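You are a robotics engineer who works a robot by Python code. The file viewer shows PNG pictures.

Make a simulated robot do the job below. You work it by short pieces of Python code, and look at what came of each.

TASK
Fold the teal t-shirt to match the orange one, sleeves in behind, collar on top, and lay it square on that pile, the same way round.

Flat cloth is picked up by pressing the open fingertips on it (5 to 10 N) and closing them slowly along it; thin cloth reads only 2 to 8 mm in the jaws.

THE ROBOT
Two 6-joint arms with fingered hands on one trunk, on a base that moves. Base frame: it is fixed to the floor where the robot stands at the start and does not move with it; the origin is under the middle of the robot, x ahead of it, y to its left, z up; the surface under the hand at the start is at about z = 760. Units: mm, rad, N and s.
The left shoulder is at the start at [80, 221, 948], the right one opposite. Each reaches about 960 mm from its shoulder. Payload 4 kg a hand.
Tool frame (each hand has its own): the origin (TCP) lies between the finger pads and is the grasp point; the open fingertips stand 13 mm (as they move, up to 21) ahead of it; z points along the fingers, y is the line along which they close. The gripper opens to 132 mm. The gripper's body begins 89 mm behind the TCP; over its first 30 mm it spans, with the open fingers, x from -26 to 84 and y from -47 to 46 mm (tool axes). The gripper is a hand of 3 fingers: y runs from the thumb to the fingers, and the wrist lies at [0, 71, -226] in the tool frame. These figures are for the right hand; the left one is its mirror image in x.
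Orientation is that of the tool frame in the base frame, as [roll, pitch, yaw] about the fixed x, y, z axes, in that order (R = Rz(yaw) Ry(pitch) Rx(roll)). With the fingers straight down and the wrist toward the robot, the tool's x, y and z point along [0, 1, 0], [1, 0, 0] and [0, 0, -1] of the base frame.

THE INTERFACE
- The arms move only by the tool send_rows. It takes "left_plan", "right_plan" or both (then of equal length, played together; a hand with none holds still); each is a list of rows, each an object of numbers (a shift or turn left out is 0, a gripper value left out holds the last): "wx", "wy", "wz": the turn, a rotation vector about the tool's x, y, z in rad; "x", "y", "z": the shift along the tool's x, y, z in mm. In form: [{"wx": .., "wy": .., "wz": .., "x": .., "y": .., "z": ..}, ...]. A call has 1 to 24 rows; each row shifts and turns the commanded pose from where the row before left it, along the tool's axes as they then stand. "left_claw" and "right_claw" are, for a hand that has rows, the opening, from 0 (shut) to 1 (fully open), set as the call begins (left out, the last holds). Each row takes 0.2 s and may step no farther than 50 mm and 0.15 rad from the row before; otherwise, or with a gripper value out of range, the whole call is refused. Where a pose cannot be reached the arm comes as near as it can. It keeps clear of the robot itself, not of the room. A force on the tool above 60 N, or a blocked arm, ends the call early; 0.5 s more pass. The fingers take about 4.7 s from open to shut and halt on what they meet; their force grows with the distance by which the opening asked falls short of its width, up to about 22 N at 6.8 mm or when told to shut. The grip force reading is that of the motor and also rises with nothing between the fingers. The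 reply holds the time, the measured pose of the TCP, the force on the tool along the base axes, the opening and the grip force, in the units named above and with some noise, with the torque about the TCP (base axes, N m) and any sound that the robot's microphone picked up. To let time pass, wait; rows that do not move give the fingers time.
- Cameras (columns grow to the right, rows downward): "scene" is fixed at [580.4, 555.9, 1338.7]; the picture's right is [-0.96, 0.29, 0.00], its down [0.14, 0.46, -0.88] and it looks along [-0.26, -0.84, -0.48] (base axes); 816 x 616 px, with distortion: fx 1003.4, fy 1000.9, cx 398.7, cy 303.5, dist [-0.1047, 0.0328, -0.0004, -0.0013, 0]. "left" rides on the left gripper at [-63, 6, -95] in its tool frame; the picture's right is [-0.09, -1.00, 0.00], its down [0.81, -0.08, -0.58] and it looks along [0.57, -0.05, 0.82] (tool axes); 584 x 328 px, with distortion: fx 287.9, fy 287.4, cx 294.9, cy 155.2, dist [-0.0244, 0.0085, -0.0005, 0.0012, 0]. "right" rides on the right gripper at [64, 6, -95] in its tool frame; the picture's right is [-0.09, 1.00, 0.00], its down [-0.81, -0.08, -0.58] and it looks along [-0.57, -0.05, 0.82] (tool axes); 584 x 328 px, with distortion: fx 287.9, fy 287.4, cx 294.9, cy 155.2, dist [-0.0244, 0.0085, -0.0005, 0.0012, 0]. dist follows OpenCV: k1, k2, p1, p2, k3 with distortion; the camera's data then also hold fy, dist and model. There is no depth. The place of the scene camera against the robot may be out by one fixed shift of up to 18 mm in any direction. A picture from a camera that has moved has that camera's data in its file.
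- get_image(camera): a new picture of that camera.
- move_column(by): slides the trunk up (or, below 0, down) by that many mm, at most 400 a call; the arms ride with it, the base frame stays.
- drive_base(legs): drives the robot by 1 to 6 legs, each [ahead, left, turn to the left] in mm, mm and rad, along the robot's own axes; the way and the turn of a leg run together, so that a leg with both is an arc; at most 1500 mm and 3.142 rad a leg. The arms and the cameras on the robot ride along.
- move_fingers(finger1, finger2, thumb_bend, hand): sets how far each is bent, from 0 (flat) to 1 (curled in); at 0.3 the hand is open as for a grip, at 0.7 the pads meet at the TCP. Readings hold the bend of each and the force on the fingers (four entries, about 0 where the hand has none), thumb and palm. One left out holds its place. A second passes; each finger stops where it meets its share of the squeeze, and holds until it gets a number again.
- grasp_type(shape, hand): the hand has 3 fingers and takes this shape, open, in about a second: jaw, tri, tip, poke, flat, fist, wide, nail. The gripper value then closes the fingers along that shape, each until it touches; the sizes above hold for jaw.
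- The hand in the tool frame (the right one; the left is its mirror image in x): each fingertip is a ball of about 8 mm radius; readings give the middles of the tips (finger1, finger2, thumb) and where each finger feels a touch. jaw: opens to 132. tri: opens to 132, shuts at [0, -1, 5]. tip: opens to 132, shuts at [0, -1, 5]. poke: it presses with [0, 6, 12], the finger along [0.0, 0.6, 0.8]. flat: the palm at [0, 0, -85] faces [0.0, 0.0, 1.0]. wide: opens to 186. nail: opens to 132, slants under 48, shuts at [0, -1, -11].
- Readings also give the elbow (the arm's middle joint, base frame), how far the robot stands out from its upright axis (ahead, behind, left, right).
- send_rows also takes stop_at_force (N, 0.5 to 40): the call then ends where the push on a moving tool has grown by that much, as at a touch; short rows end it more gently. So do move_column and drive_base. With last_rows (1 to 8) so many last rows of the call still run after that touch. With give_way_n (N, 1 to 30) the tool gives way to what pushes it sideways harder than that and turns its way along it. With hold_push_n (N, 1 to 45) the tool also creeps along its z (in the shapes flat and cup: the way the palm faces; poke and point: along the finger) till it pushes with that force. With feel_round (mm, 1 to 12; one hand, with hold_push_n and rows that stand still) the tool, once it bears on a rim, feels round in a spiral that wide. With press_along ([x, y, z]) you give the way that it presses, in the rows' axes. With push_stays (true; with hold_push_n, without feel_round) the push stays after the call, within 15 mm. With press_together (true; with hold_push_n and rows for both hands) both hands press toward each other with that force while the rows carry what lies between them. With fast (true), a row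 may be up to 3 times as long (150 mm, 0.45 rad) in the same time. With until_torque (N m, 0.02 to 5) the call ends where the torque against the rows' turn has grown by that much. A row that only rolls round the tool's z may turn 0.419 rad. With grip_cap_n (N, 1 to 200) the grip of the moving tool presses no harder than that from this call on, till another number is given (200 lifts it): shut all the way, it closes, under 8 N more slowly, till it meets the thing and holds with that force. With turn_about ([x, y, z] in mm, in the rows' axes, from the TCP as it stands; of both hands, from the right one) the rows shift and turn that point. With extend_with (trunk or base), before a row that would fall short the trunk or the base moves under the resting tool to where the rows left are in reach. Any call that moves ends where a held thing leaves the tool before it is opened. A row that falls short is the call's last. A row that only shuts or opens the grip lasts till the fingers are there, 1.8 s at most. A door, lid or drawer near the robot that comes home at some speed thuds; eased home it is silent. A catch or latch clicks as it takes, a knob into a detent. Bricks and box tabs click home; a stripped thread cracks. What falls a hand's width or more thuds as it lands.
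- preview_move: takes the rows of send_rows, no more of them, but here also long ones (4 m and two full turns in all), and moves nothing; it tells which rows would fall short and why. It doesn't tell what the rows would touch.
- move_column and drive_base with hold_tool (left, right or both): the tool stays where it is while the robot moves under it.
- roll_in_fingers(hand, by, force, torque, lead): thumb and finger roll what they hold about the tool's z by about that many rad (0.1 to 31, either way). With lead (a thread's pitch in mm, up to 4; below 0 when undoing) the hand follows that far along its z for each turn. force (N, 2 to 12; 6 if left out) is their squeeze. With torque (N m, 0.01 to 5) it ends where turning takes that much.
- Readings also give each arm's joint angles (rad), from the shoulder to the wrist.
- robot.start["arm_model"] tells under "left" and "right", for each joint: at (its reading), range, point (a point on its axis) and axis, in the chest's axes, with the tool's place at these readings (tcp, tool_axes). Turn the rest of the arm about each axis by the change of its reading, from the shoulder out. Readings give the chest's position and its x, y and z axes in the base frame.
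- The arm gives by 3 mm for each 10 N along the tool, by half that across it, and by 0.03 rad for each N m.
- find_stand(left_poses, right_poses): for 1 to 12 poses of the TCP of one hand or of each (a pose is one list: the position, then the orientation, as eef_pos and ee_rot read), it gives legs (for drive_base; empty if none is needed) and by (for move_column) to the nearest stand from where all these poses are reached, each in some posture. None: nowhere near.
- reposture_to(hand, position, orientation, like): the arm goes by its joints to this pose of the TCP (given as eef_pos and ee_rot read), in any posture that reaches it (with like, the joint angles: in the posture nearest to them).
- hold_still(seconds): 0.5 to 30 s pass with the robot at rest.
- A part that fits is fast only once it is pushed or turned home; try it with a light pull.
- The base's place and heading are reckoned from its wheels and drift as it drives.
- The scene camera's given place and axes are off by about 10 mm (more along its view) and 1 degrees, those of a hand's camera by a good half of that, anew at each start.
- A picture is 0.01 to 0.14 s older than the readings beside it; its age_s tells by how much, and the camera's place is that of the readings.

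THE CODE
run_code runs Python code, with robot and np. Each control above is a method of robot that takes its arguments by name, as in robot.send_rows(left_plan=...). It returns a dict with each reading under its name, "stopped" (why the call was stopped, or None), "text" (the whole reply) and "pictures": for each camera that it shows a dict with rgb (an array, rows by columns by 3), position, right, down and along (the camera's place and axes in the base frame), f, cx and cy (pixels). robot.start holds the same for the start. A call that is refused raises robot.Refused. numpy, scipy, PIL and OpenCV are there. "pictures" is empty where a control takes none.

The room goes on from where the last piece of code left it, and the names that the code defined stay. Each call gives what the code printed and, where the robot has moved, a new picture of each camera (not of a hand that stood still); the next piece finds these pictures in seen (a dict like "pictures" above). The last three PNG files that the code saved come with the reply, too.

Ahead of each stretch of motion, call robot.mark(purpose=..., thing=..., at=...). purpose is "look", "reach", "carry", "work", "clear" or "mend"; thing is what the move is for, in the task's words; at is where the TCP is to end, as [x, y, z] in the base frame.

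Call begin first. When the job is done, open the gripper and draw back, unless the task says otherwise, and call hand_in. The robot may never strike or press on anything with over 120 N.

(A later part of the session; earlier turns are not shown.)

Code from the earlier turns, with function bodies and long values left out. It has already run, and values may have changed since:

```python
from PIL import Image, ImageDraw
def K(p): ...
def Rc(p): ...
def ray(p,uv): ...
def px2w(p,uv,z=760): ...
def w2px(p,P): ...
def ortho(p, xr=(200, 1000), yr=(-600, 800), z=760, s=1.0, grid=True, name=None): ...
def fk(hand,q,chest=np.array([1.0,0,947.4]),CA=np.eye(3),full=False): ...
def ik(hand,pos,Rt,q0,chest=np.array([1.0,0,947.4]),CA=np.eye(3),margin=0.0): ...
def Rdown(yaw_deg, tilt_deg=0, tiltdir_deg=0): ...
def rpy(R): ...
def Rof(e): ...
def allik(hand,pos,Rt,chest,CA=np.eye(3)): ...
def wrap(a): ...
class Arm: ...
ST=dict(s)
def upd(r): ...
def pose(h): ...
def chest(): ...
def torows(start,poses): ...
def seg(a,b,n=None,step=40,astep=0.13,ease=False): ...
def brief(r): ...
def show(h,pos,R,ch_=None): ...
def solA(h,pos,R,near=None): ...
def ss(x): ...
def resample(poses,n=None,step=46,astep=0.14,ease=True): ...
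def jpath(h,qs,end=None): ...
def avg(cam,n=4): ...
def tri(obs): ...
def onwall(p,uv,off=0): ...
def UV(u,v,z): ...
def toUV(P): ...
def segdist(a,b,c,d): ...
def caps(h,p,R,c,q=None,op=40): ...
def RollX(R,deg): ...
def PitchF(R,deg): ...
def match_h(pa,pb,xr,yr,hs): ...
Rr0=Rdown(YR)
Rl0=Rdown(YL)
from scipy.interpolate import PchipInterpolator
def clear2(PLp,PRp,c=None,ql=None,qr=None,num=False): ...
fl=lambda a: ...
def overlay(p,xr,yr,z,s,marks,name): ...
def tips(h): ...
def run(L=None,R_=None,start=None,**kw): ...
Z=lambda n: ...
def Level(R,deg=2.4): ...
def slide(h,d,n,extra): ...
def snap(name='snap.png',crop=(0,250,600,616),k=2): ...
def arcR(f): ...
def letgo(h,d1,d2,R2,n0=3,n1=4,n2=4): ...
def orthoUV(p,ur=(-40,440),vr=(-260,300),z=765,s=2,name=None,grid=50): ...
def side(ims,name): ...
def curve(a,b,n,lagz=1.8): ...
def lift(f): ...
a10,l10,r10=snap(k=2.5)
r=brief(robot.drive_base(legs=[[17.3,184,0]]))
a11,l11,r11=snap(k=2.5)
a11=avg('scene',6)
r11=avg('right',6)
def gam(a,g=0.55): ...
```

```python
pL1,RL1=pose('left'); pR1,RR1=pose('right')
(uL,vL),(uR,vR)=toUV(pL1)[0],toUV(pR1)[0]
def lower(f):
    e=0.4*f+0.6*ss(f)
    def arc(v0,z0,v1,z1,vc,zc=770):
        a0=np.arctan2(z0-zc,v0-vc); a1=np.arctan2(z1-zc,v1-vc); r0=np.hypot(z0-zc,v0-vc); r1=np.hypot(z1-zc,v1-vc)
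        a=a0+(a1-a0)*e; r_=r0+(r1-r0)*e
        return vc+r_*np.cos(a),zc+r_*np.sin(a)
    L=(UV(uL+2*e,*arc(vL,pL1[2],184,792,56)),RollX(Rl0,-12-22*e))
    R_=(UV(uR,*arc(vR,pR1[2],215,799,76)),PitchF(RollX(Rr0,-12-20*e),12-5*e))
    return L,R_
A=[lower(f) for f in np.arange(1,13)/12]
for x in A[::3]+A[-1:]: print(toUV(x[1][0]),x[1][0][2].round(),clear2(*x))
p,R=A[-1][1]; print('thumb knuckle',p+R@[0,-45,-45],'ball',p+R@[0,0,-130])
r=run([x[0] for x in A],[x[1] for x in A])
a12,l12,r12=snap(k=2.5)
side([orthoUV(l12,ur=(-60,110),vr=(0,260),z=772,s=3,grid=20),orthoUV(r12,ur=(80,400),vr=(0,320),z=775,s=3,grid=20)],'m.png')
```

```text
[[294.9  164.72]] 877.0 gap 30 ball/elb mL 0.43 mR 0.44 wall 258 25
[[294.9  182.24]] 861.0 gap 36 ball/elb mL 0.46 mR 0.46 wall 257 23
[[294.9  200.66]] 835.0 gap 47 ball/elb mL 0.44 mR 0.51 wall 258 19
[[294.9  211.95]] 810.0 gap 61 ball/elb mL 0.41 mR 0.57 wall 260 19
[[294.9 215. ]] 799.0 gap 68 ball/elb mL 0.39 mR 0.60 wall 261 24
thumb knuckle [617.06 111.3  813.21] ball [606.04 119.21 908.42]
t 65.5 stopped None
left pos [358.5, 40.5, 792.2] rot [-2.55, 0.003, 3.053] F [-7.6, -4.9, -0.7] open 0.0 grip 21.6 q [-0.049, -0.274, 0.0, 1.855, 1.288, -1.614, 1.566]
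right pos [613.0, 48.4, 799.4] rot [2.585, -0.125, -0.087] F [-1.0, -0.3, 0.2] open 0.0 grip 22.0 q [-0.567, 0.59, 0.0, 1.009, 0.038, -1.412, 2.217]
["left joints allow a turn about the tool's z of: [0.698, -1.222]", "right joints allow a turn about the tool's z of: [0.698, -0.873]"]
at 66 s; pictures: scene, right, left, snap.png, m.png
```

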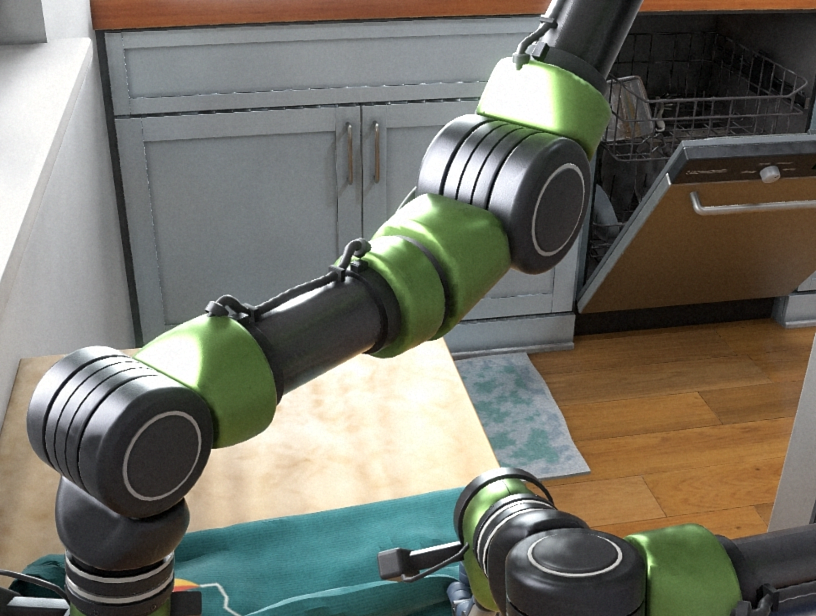

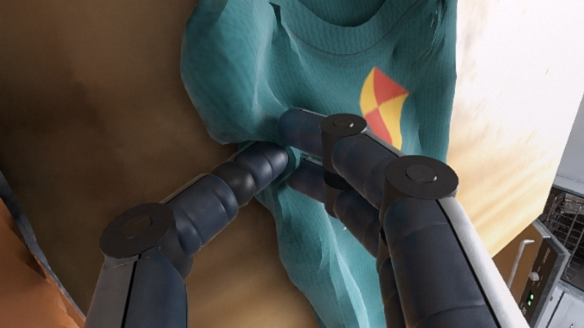

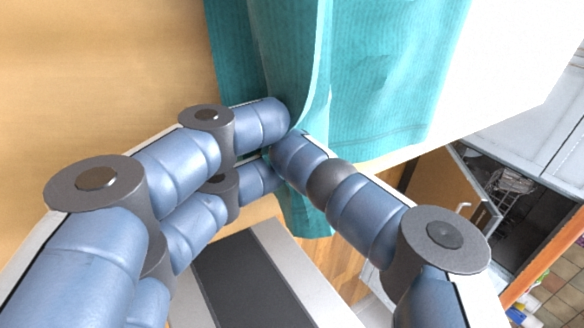

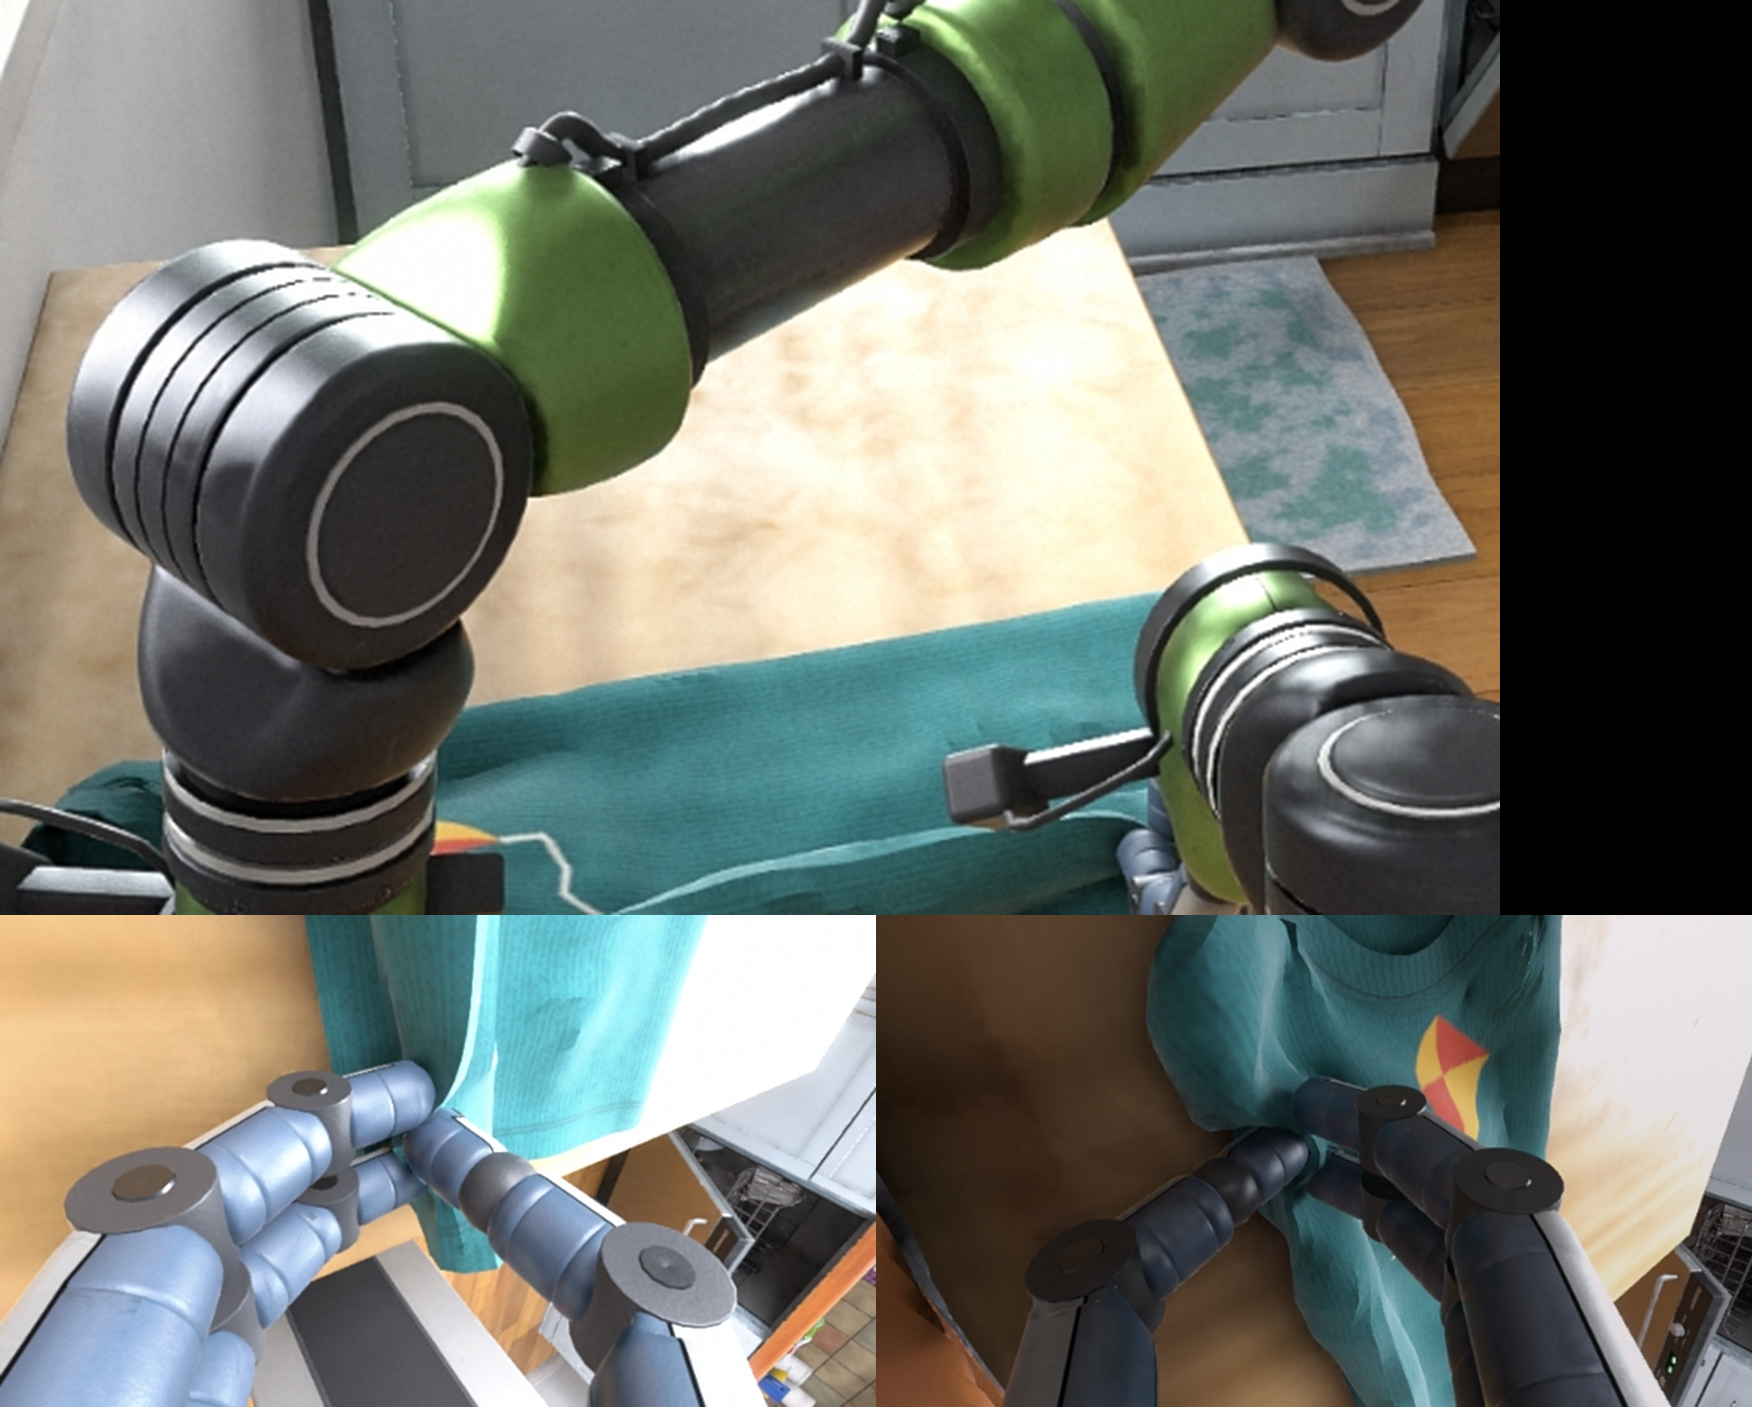

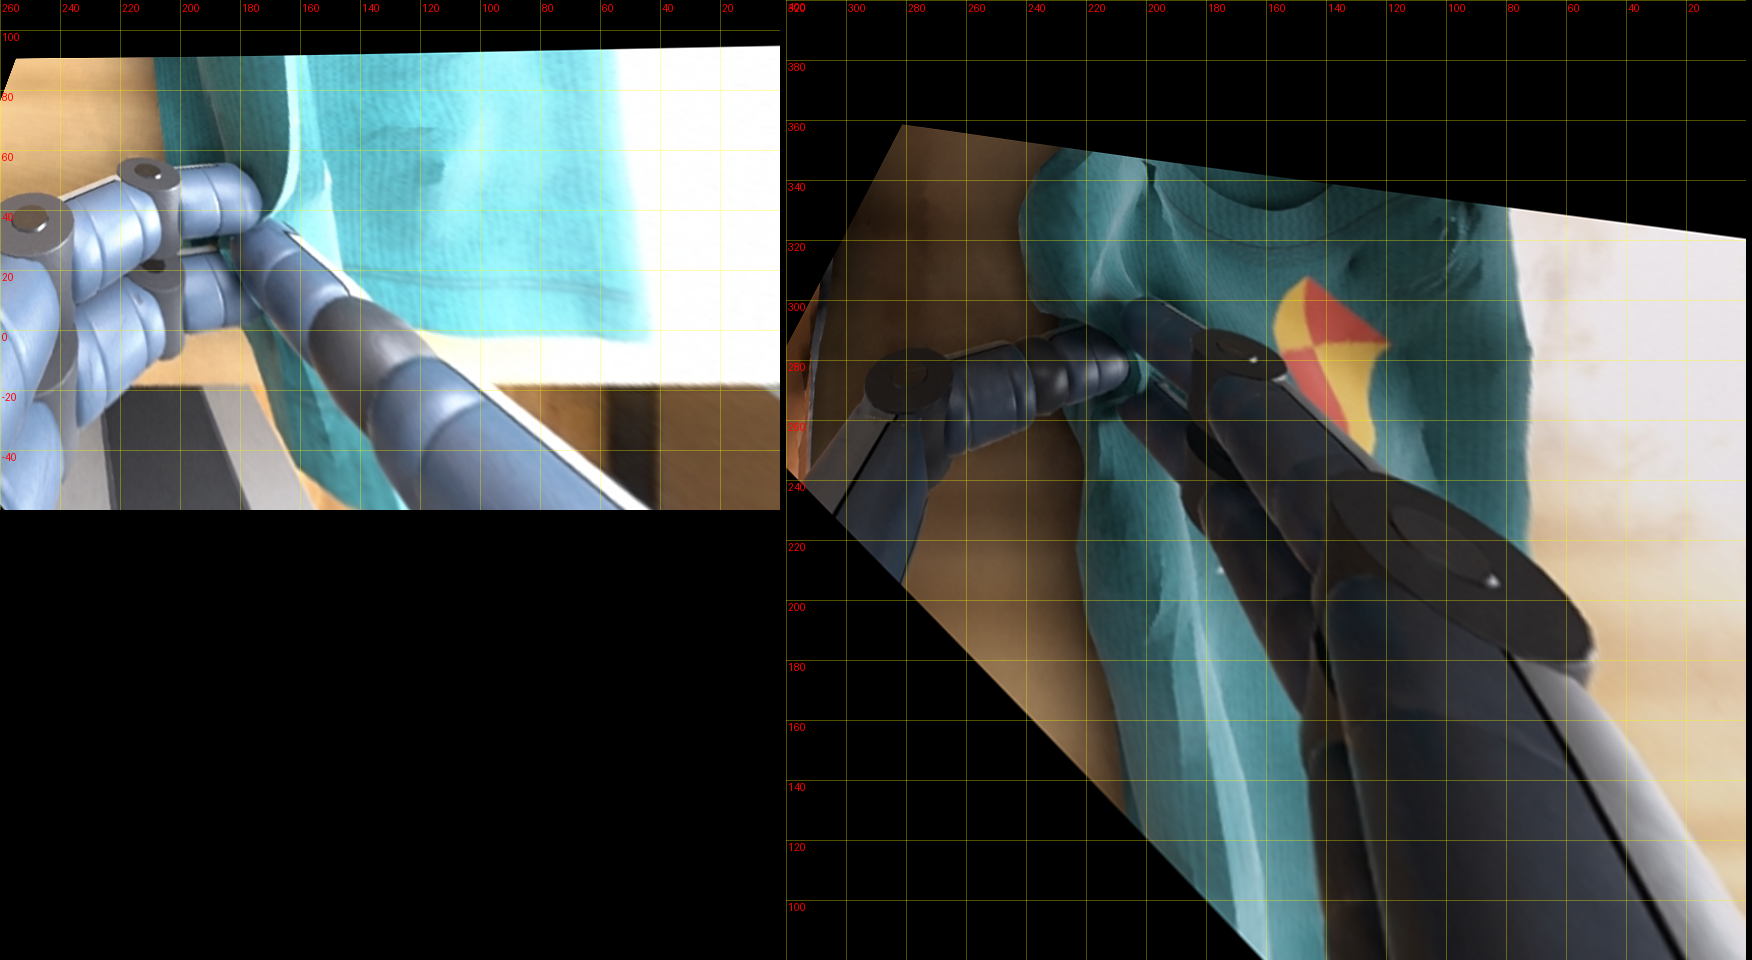

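```python
l12=avg('left',6); r12=avg('right',6)
Image.fromarray(gam(l12['rgb'][0:260,170:480],1.3)).resize((1240,1040),Image.LANCZOS).save('z1.png')
Image.fromarray(gam(r12['rgb'][0:328,150:470],0.65)).resize((1120,1148),Image.LANCZOS).save('z2.png')
```

```text
at 66 s; pictures: z1.png, z2.png
```

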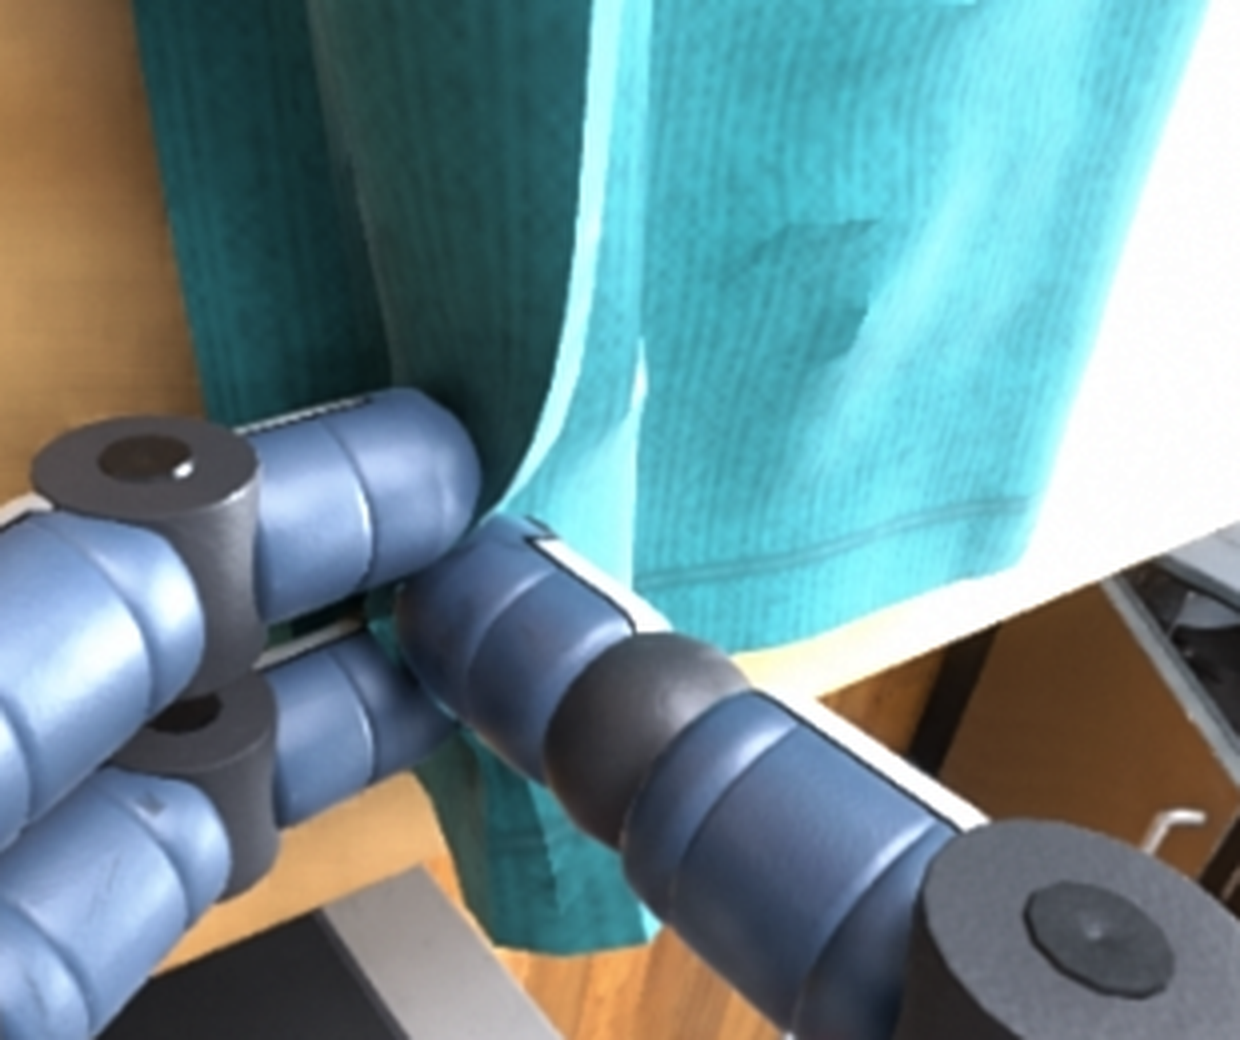

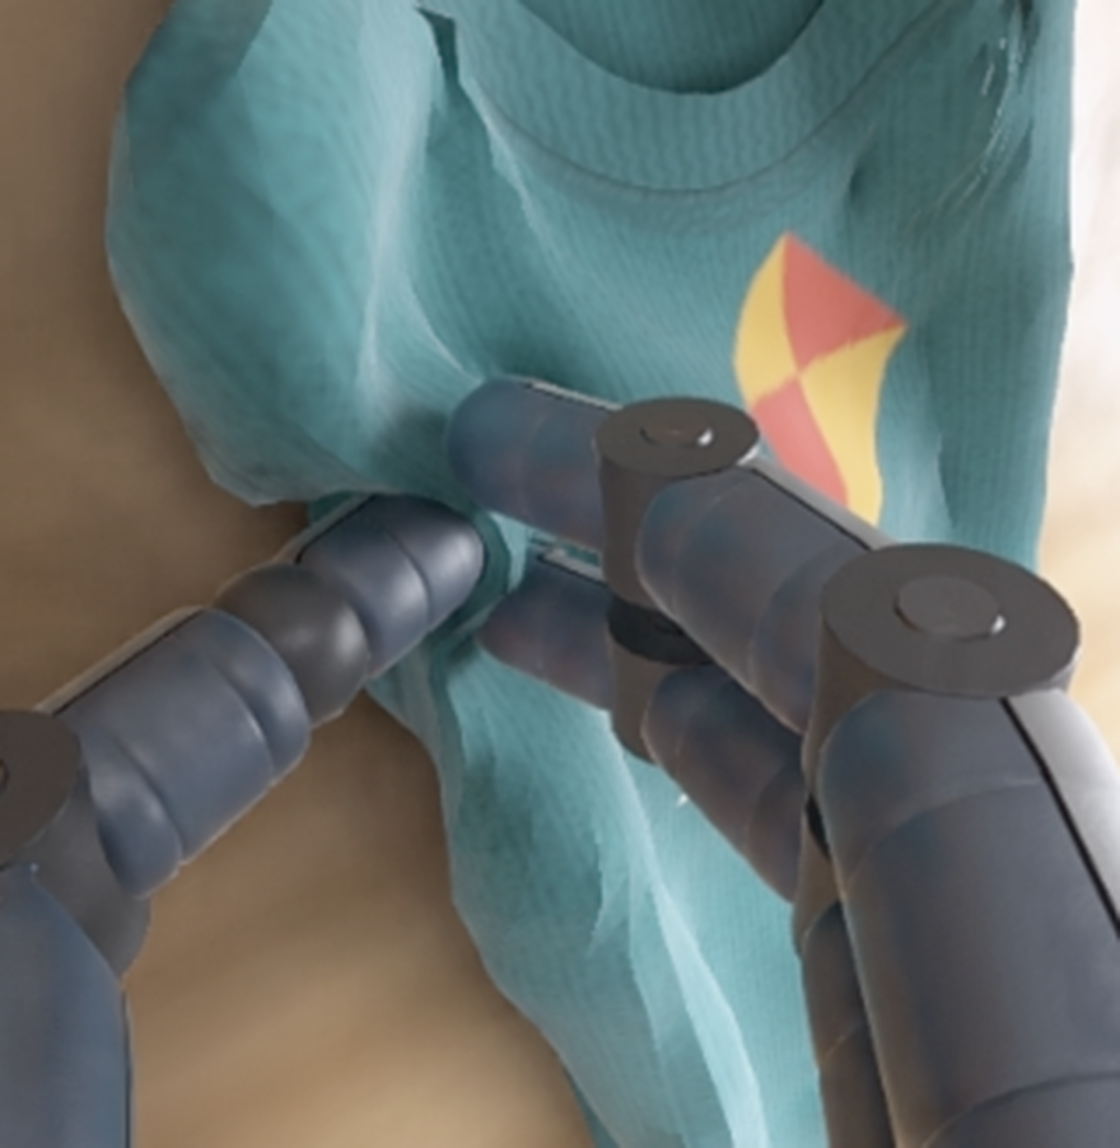

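```python
def spl(kn,n):
    kn=np.array(kn,float); f=PchipInterpolator(np.linspace(0,1,len(kn)),kn); 
    return [f(0.6*t+0.4*ss(t)) for t in np.arange(1,n+1)/n]
def pt_poses(k):
    vN,zN,rN,vF,zF,rF,pF=k
    return (UV(uL+2,vN,zN),RollX(Rl0,rN)),(UV(uR,vF,zF),PitchF(RollX(Rr0,rF),pF))
A=[pt_poses(k) for k in spl([[184,792,-34,215,799,-32,7],[168,828,-32,200,842,-30,12],[132,850,-28,166,878,-27,13],[88,850,-26,124,892,-25,13]],11)]
for x in A[::3]+A[-1:]: print(clear2(*x))
robot.mark(purpose='mend',thing='teal t-shirt, tuck the inner flap under',at=fl(UV(uR,223,797)))
r=run([x[0] for x in A],[x[1] for x in A])
a13,l13,r13=snap(k=2.5)
```

```text
gap 62 ball/elb mL 0.39 mR 0.58 wall 260 21
gap 39 ball/elb mL 0.42 mR 0.50 wall 257 24
gap 15 ball/elb mL 0.51 mR 0.40 wall 256 26
gap 1 ball/elb mL 0.52 mR 0.34 wall 255 27
gap -2 ball/elb mL 0.52 mR 0.33 wall 255 27
t 68.4 stopped None
left pos [349.3, -55.3, 850.5] rot [-2.683, 0.002, 3.05] F [-7.5, -4.2, -0.6] open 0.0 grip 22.1 q [-0.454, -0.218, 0.0, 2.046, 1.068, -1.358, 1.955]
right pos [604.9, -41.3, 891.5] rot [2.703, -0.22, -0.095] F [-2.3, 1.2, -0.1] open 0.0 grip 22.1 q [-0.41, 0.379, 0.0, 1.627, 0.122, -1.684, 2.082]
["left joints allow a turn about the tool's z of: [0.873, -0.873]", "right joints allow a turn about the tool's z of: [0.873, -0.524]"]
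at 69 s; pictures: scene, right, left, snap.png
```

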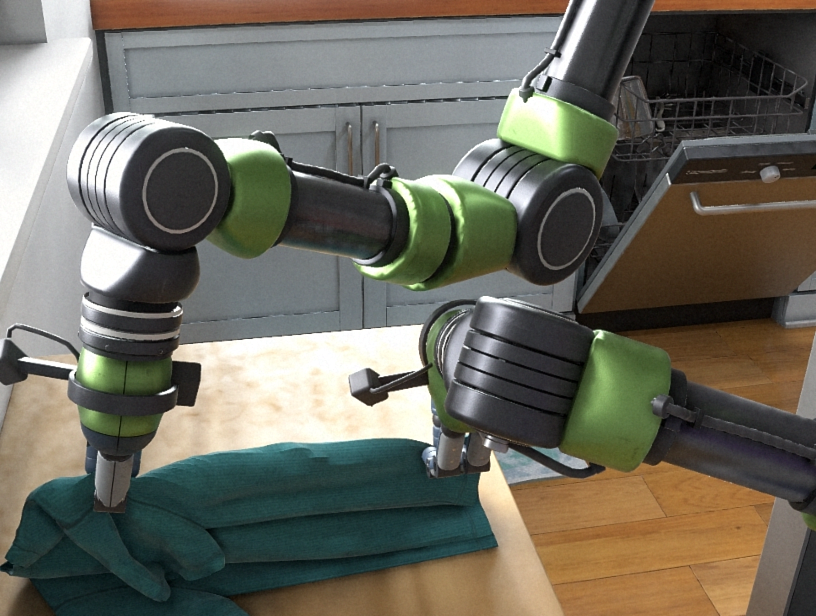

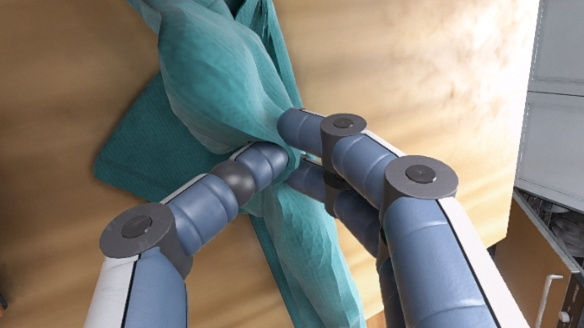

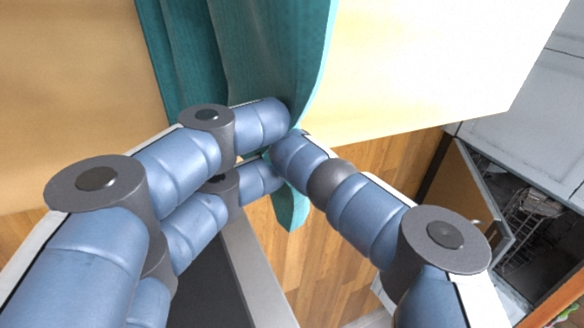

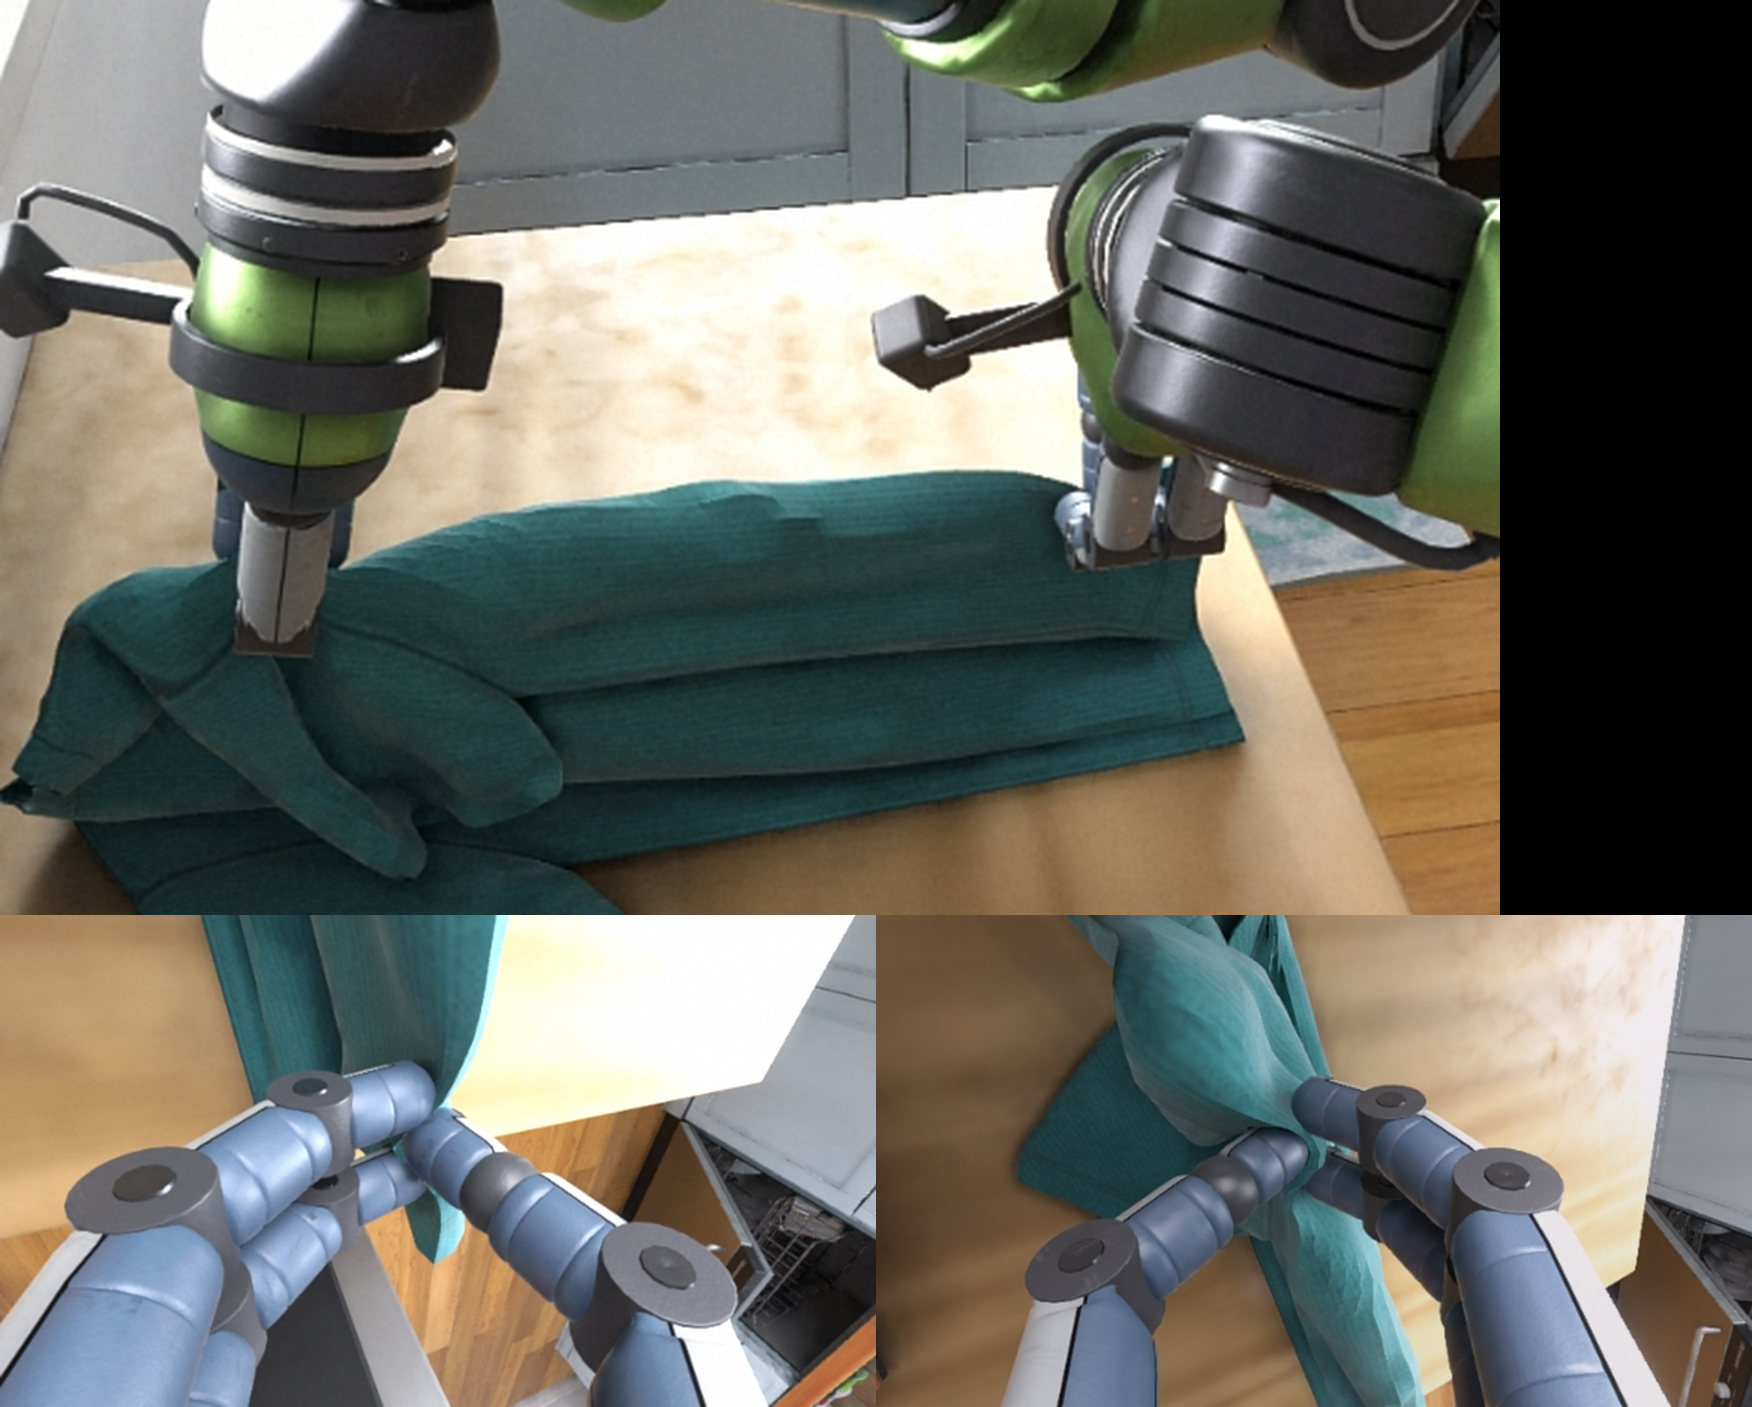

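```python
print(ST['t'],toUV(pose('left')[0]),pose('left')[0][2],toUV(pose('right')[0]),pose('right')[0][2],ST['left_wrist_force'],ST['right_wrist_force'])
a13=avg('scene',6); l13=avg('left',6); r13=avg('right',6)
Image.fromarray(gam(a13['rgb'][420:616,0:520],0.6)).resize((1820,686),Image.LANCZOS).save('z1.png')
side([orthoUV(l13,ur=(-60,110),vr=(0,200),z=772,s=3,grid=20),orthoUV(r13,ur=(80,400),vr=(0,280),z=768,s=3,grid=20)],'m.png')
print('L edge',toUV(px2w(a13,[(497,546),(228,595)],764)))
print('flap edge',tri([(a13,(420,505)),(l13,(222,62))]), toUV(tri([(a13,(420,505)),(l13,(222,62))])[0]))
for z in (775,790,805,820): print(z,'flap',toUV(px2w(a13,[(450,504),(330,515),(210,528)],z)).round().tolist(),'S bulge',toUV(px2w(a13,[(440,542),(330,559)],z)).round().tolist(),'cuff',toUV(px2w(a13,[(165,600),(222,565)],z)).round().tolist())
```

```text
68.4 [[41.6  86.83]] 850.5 [[294.88 123.94]] 891.5 [-7.5, -4.2, -0.6] [-2.3, 1.2, -0.1]
L edge [[  7.89 117.65]
 [230.45 129.04]]
flap edge (array([376.96, -39.64, 810.26]), [array([ 4.2, -1.9]), array([-1.7, -9.2])]) [[ 67.73 104.93]]
775 flap [[36.0, 70.0], [139.0, 63.0], [240.0, 60.0]] S bulge [[56.0, 115.0], [147.0, 116.0]] cuff [[278.0, 136.0], [233.0, 106.0]]
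790 flap [[41.0, 87.0], [141.0, 80.0], [240.0, 77.0]] S bulge [[60.0, 131.0], [149.0, 132.0]] cuff [[276.0, 152.0], [232.0, 122.0]]
805 flap [[46.0, 104.0], [144.0, 98.0], [239.0, 95.0]] S bulge [[65.0, 147.0], [151.0, 148.0]] cuff [[275.0, 167.0], [232.0, 139.0]]
820 flap [[51.0, 122.0], [146.0, 115.0], [238.0, 112.0]] S bulge [[69.0, 163.0], [153.0, 164.0]] cuff [[273.0, 183.0], [231.0, 155.0]]
at 69 s; pictures: z1.png, m.png
```

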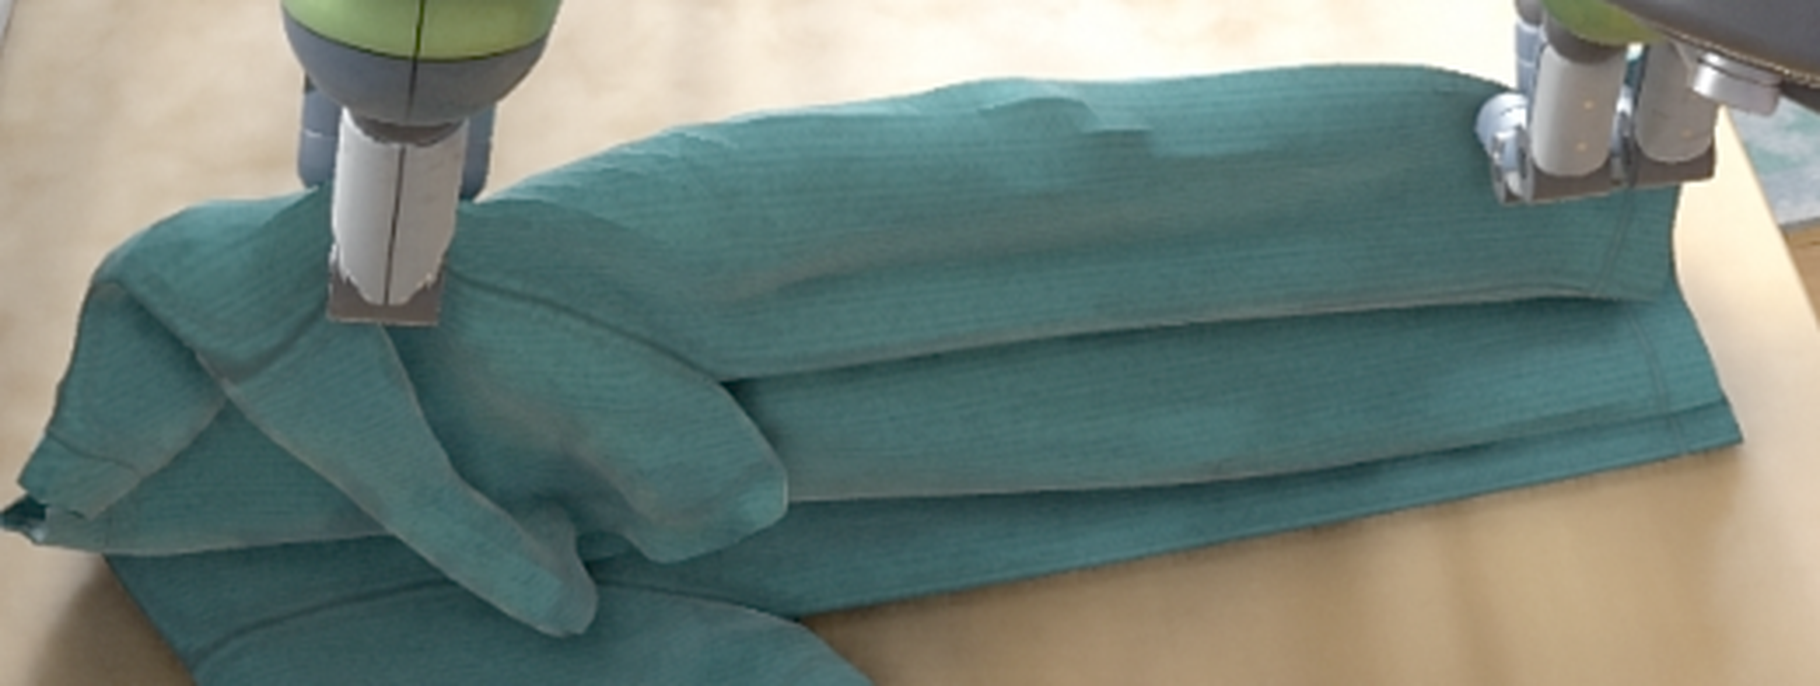

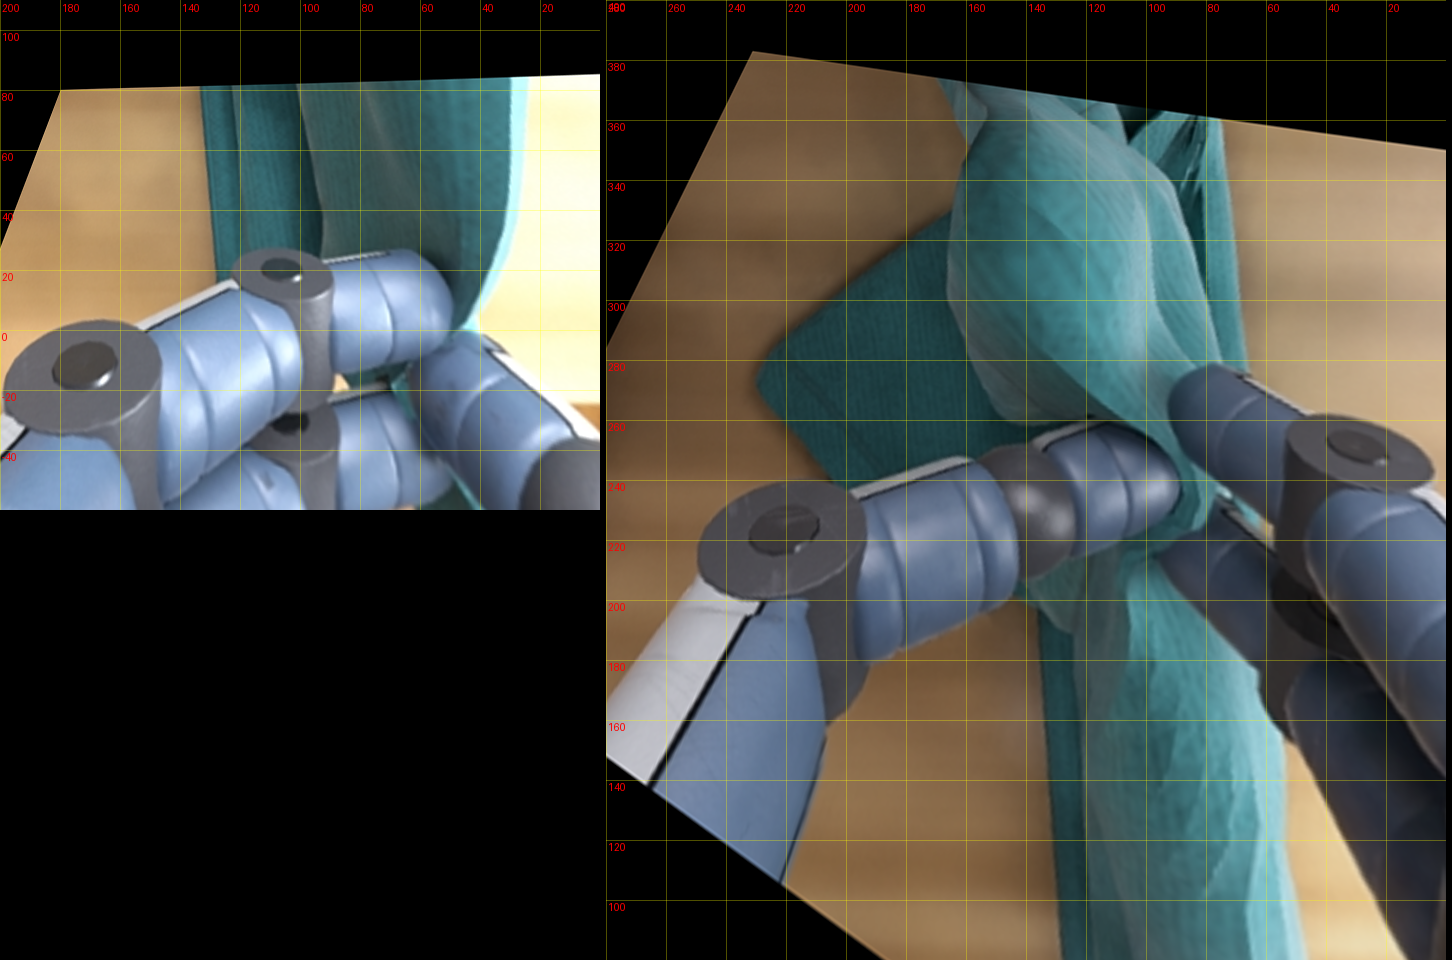

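```python
A=[pt_poses(k) for k in spl([[87,850,-26,124,891,-25,13],[89,817,-32,128,876,-26,13],[112,803,-38,146,850,-28,13],[148,797,-42,178,826,-31,12],[180,793,-43,208,806,-34,9],[197,789,-43,223,797,-35,7]],20)]
cl=np.array([clear2(*x,num=True) for x in A]); print(cl[::2].round(2))
g0=clear2(pose('left'),pose('right'),num=True)[0]; print('now',g0)
if cl[:,0].min()>=g0-1 and cl[:,1:3].min()>0.05 and cl[:,3:].min()>10:
    robot.mark(purpose='mend',thing='teal t-shirt, lay the body over with the inner flap tucked under',at=fl(A[-1][1][0]))
    r=run([x[0] for x in A],[x[1] for x in A])
    a14,l14,r14=snap(k=2.5)
    side([orthoUV(l14,ur=(-60,110),vr=(0,260),z=772,s=3,grid=20),orthoUV(r14,ur=(80,400),vr=(0,320),z=775,s=3,grid=20)],'m.png')
```

```text
[[  2.24   0.55   0.34 255.    27.  ]
 [ 14.47   0.6    0.35 255.    26.  ]
 [ 26.29   0.65   0.37 256.    26.  ]
 [ 40.54   0.65   0.41 258.    26.  ]
 [ 54.18   0.58   0.46 260.    25.  ]
 [ 66.42   0.48   0.51 262.    24.  ]
 [ 75.06   0.4    0.55 263.    23.  ]
 [ 83.22   0.34   0.58 264.    24.  ]
 [ 89.47   0.31   0.61 265.    26.  ]
 [ 94.37   0.28   0.62 266.    29.  ]]
now -2.6614416882783303
t 73.0 stopped None
left pos [359.8, 55.1, 788.6] rot [-2.396, -0.004, 3.053] F [-8.1, -4.9, -1.9] open 0.0 grip 21.9 q [0.077, -0.25, 0.0, 1.737, 1.428, -1.726, 1.468]
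right pos [614.3, 58.3, 797.0] rot [2.53, -0.126, -0.087] F [-0.9, 0.3, -0.1] open 0.0 grip 21.8 q [-0.597, 0.648, 0.0, 0.892, -0.012, -1.384, 2.251]
["left joints allow a turn about the tool's z of: [0.524, -1.396]", "right joints allow a turn about the tool's z of: [0.698, -0.698]"]
at 73 s; pictures: scene, right, left, snap.png, m.png
```

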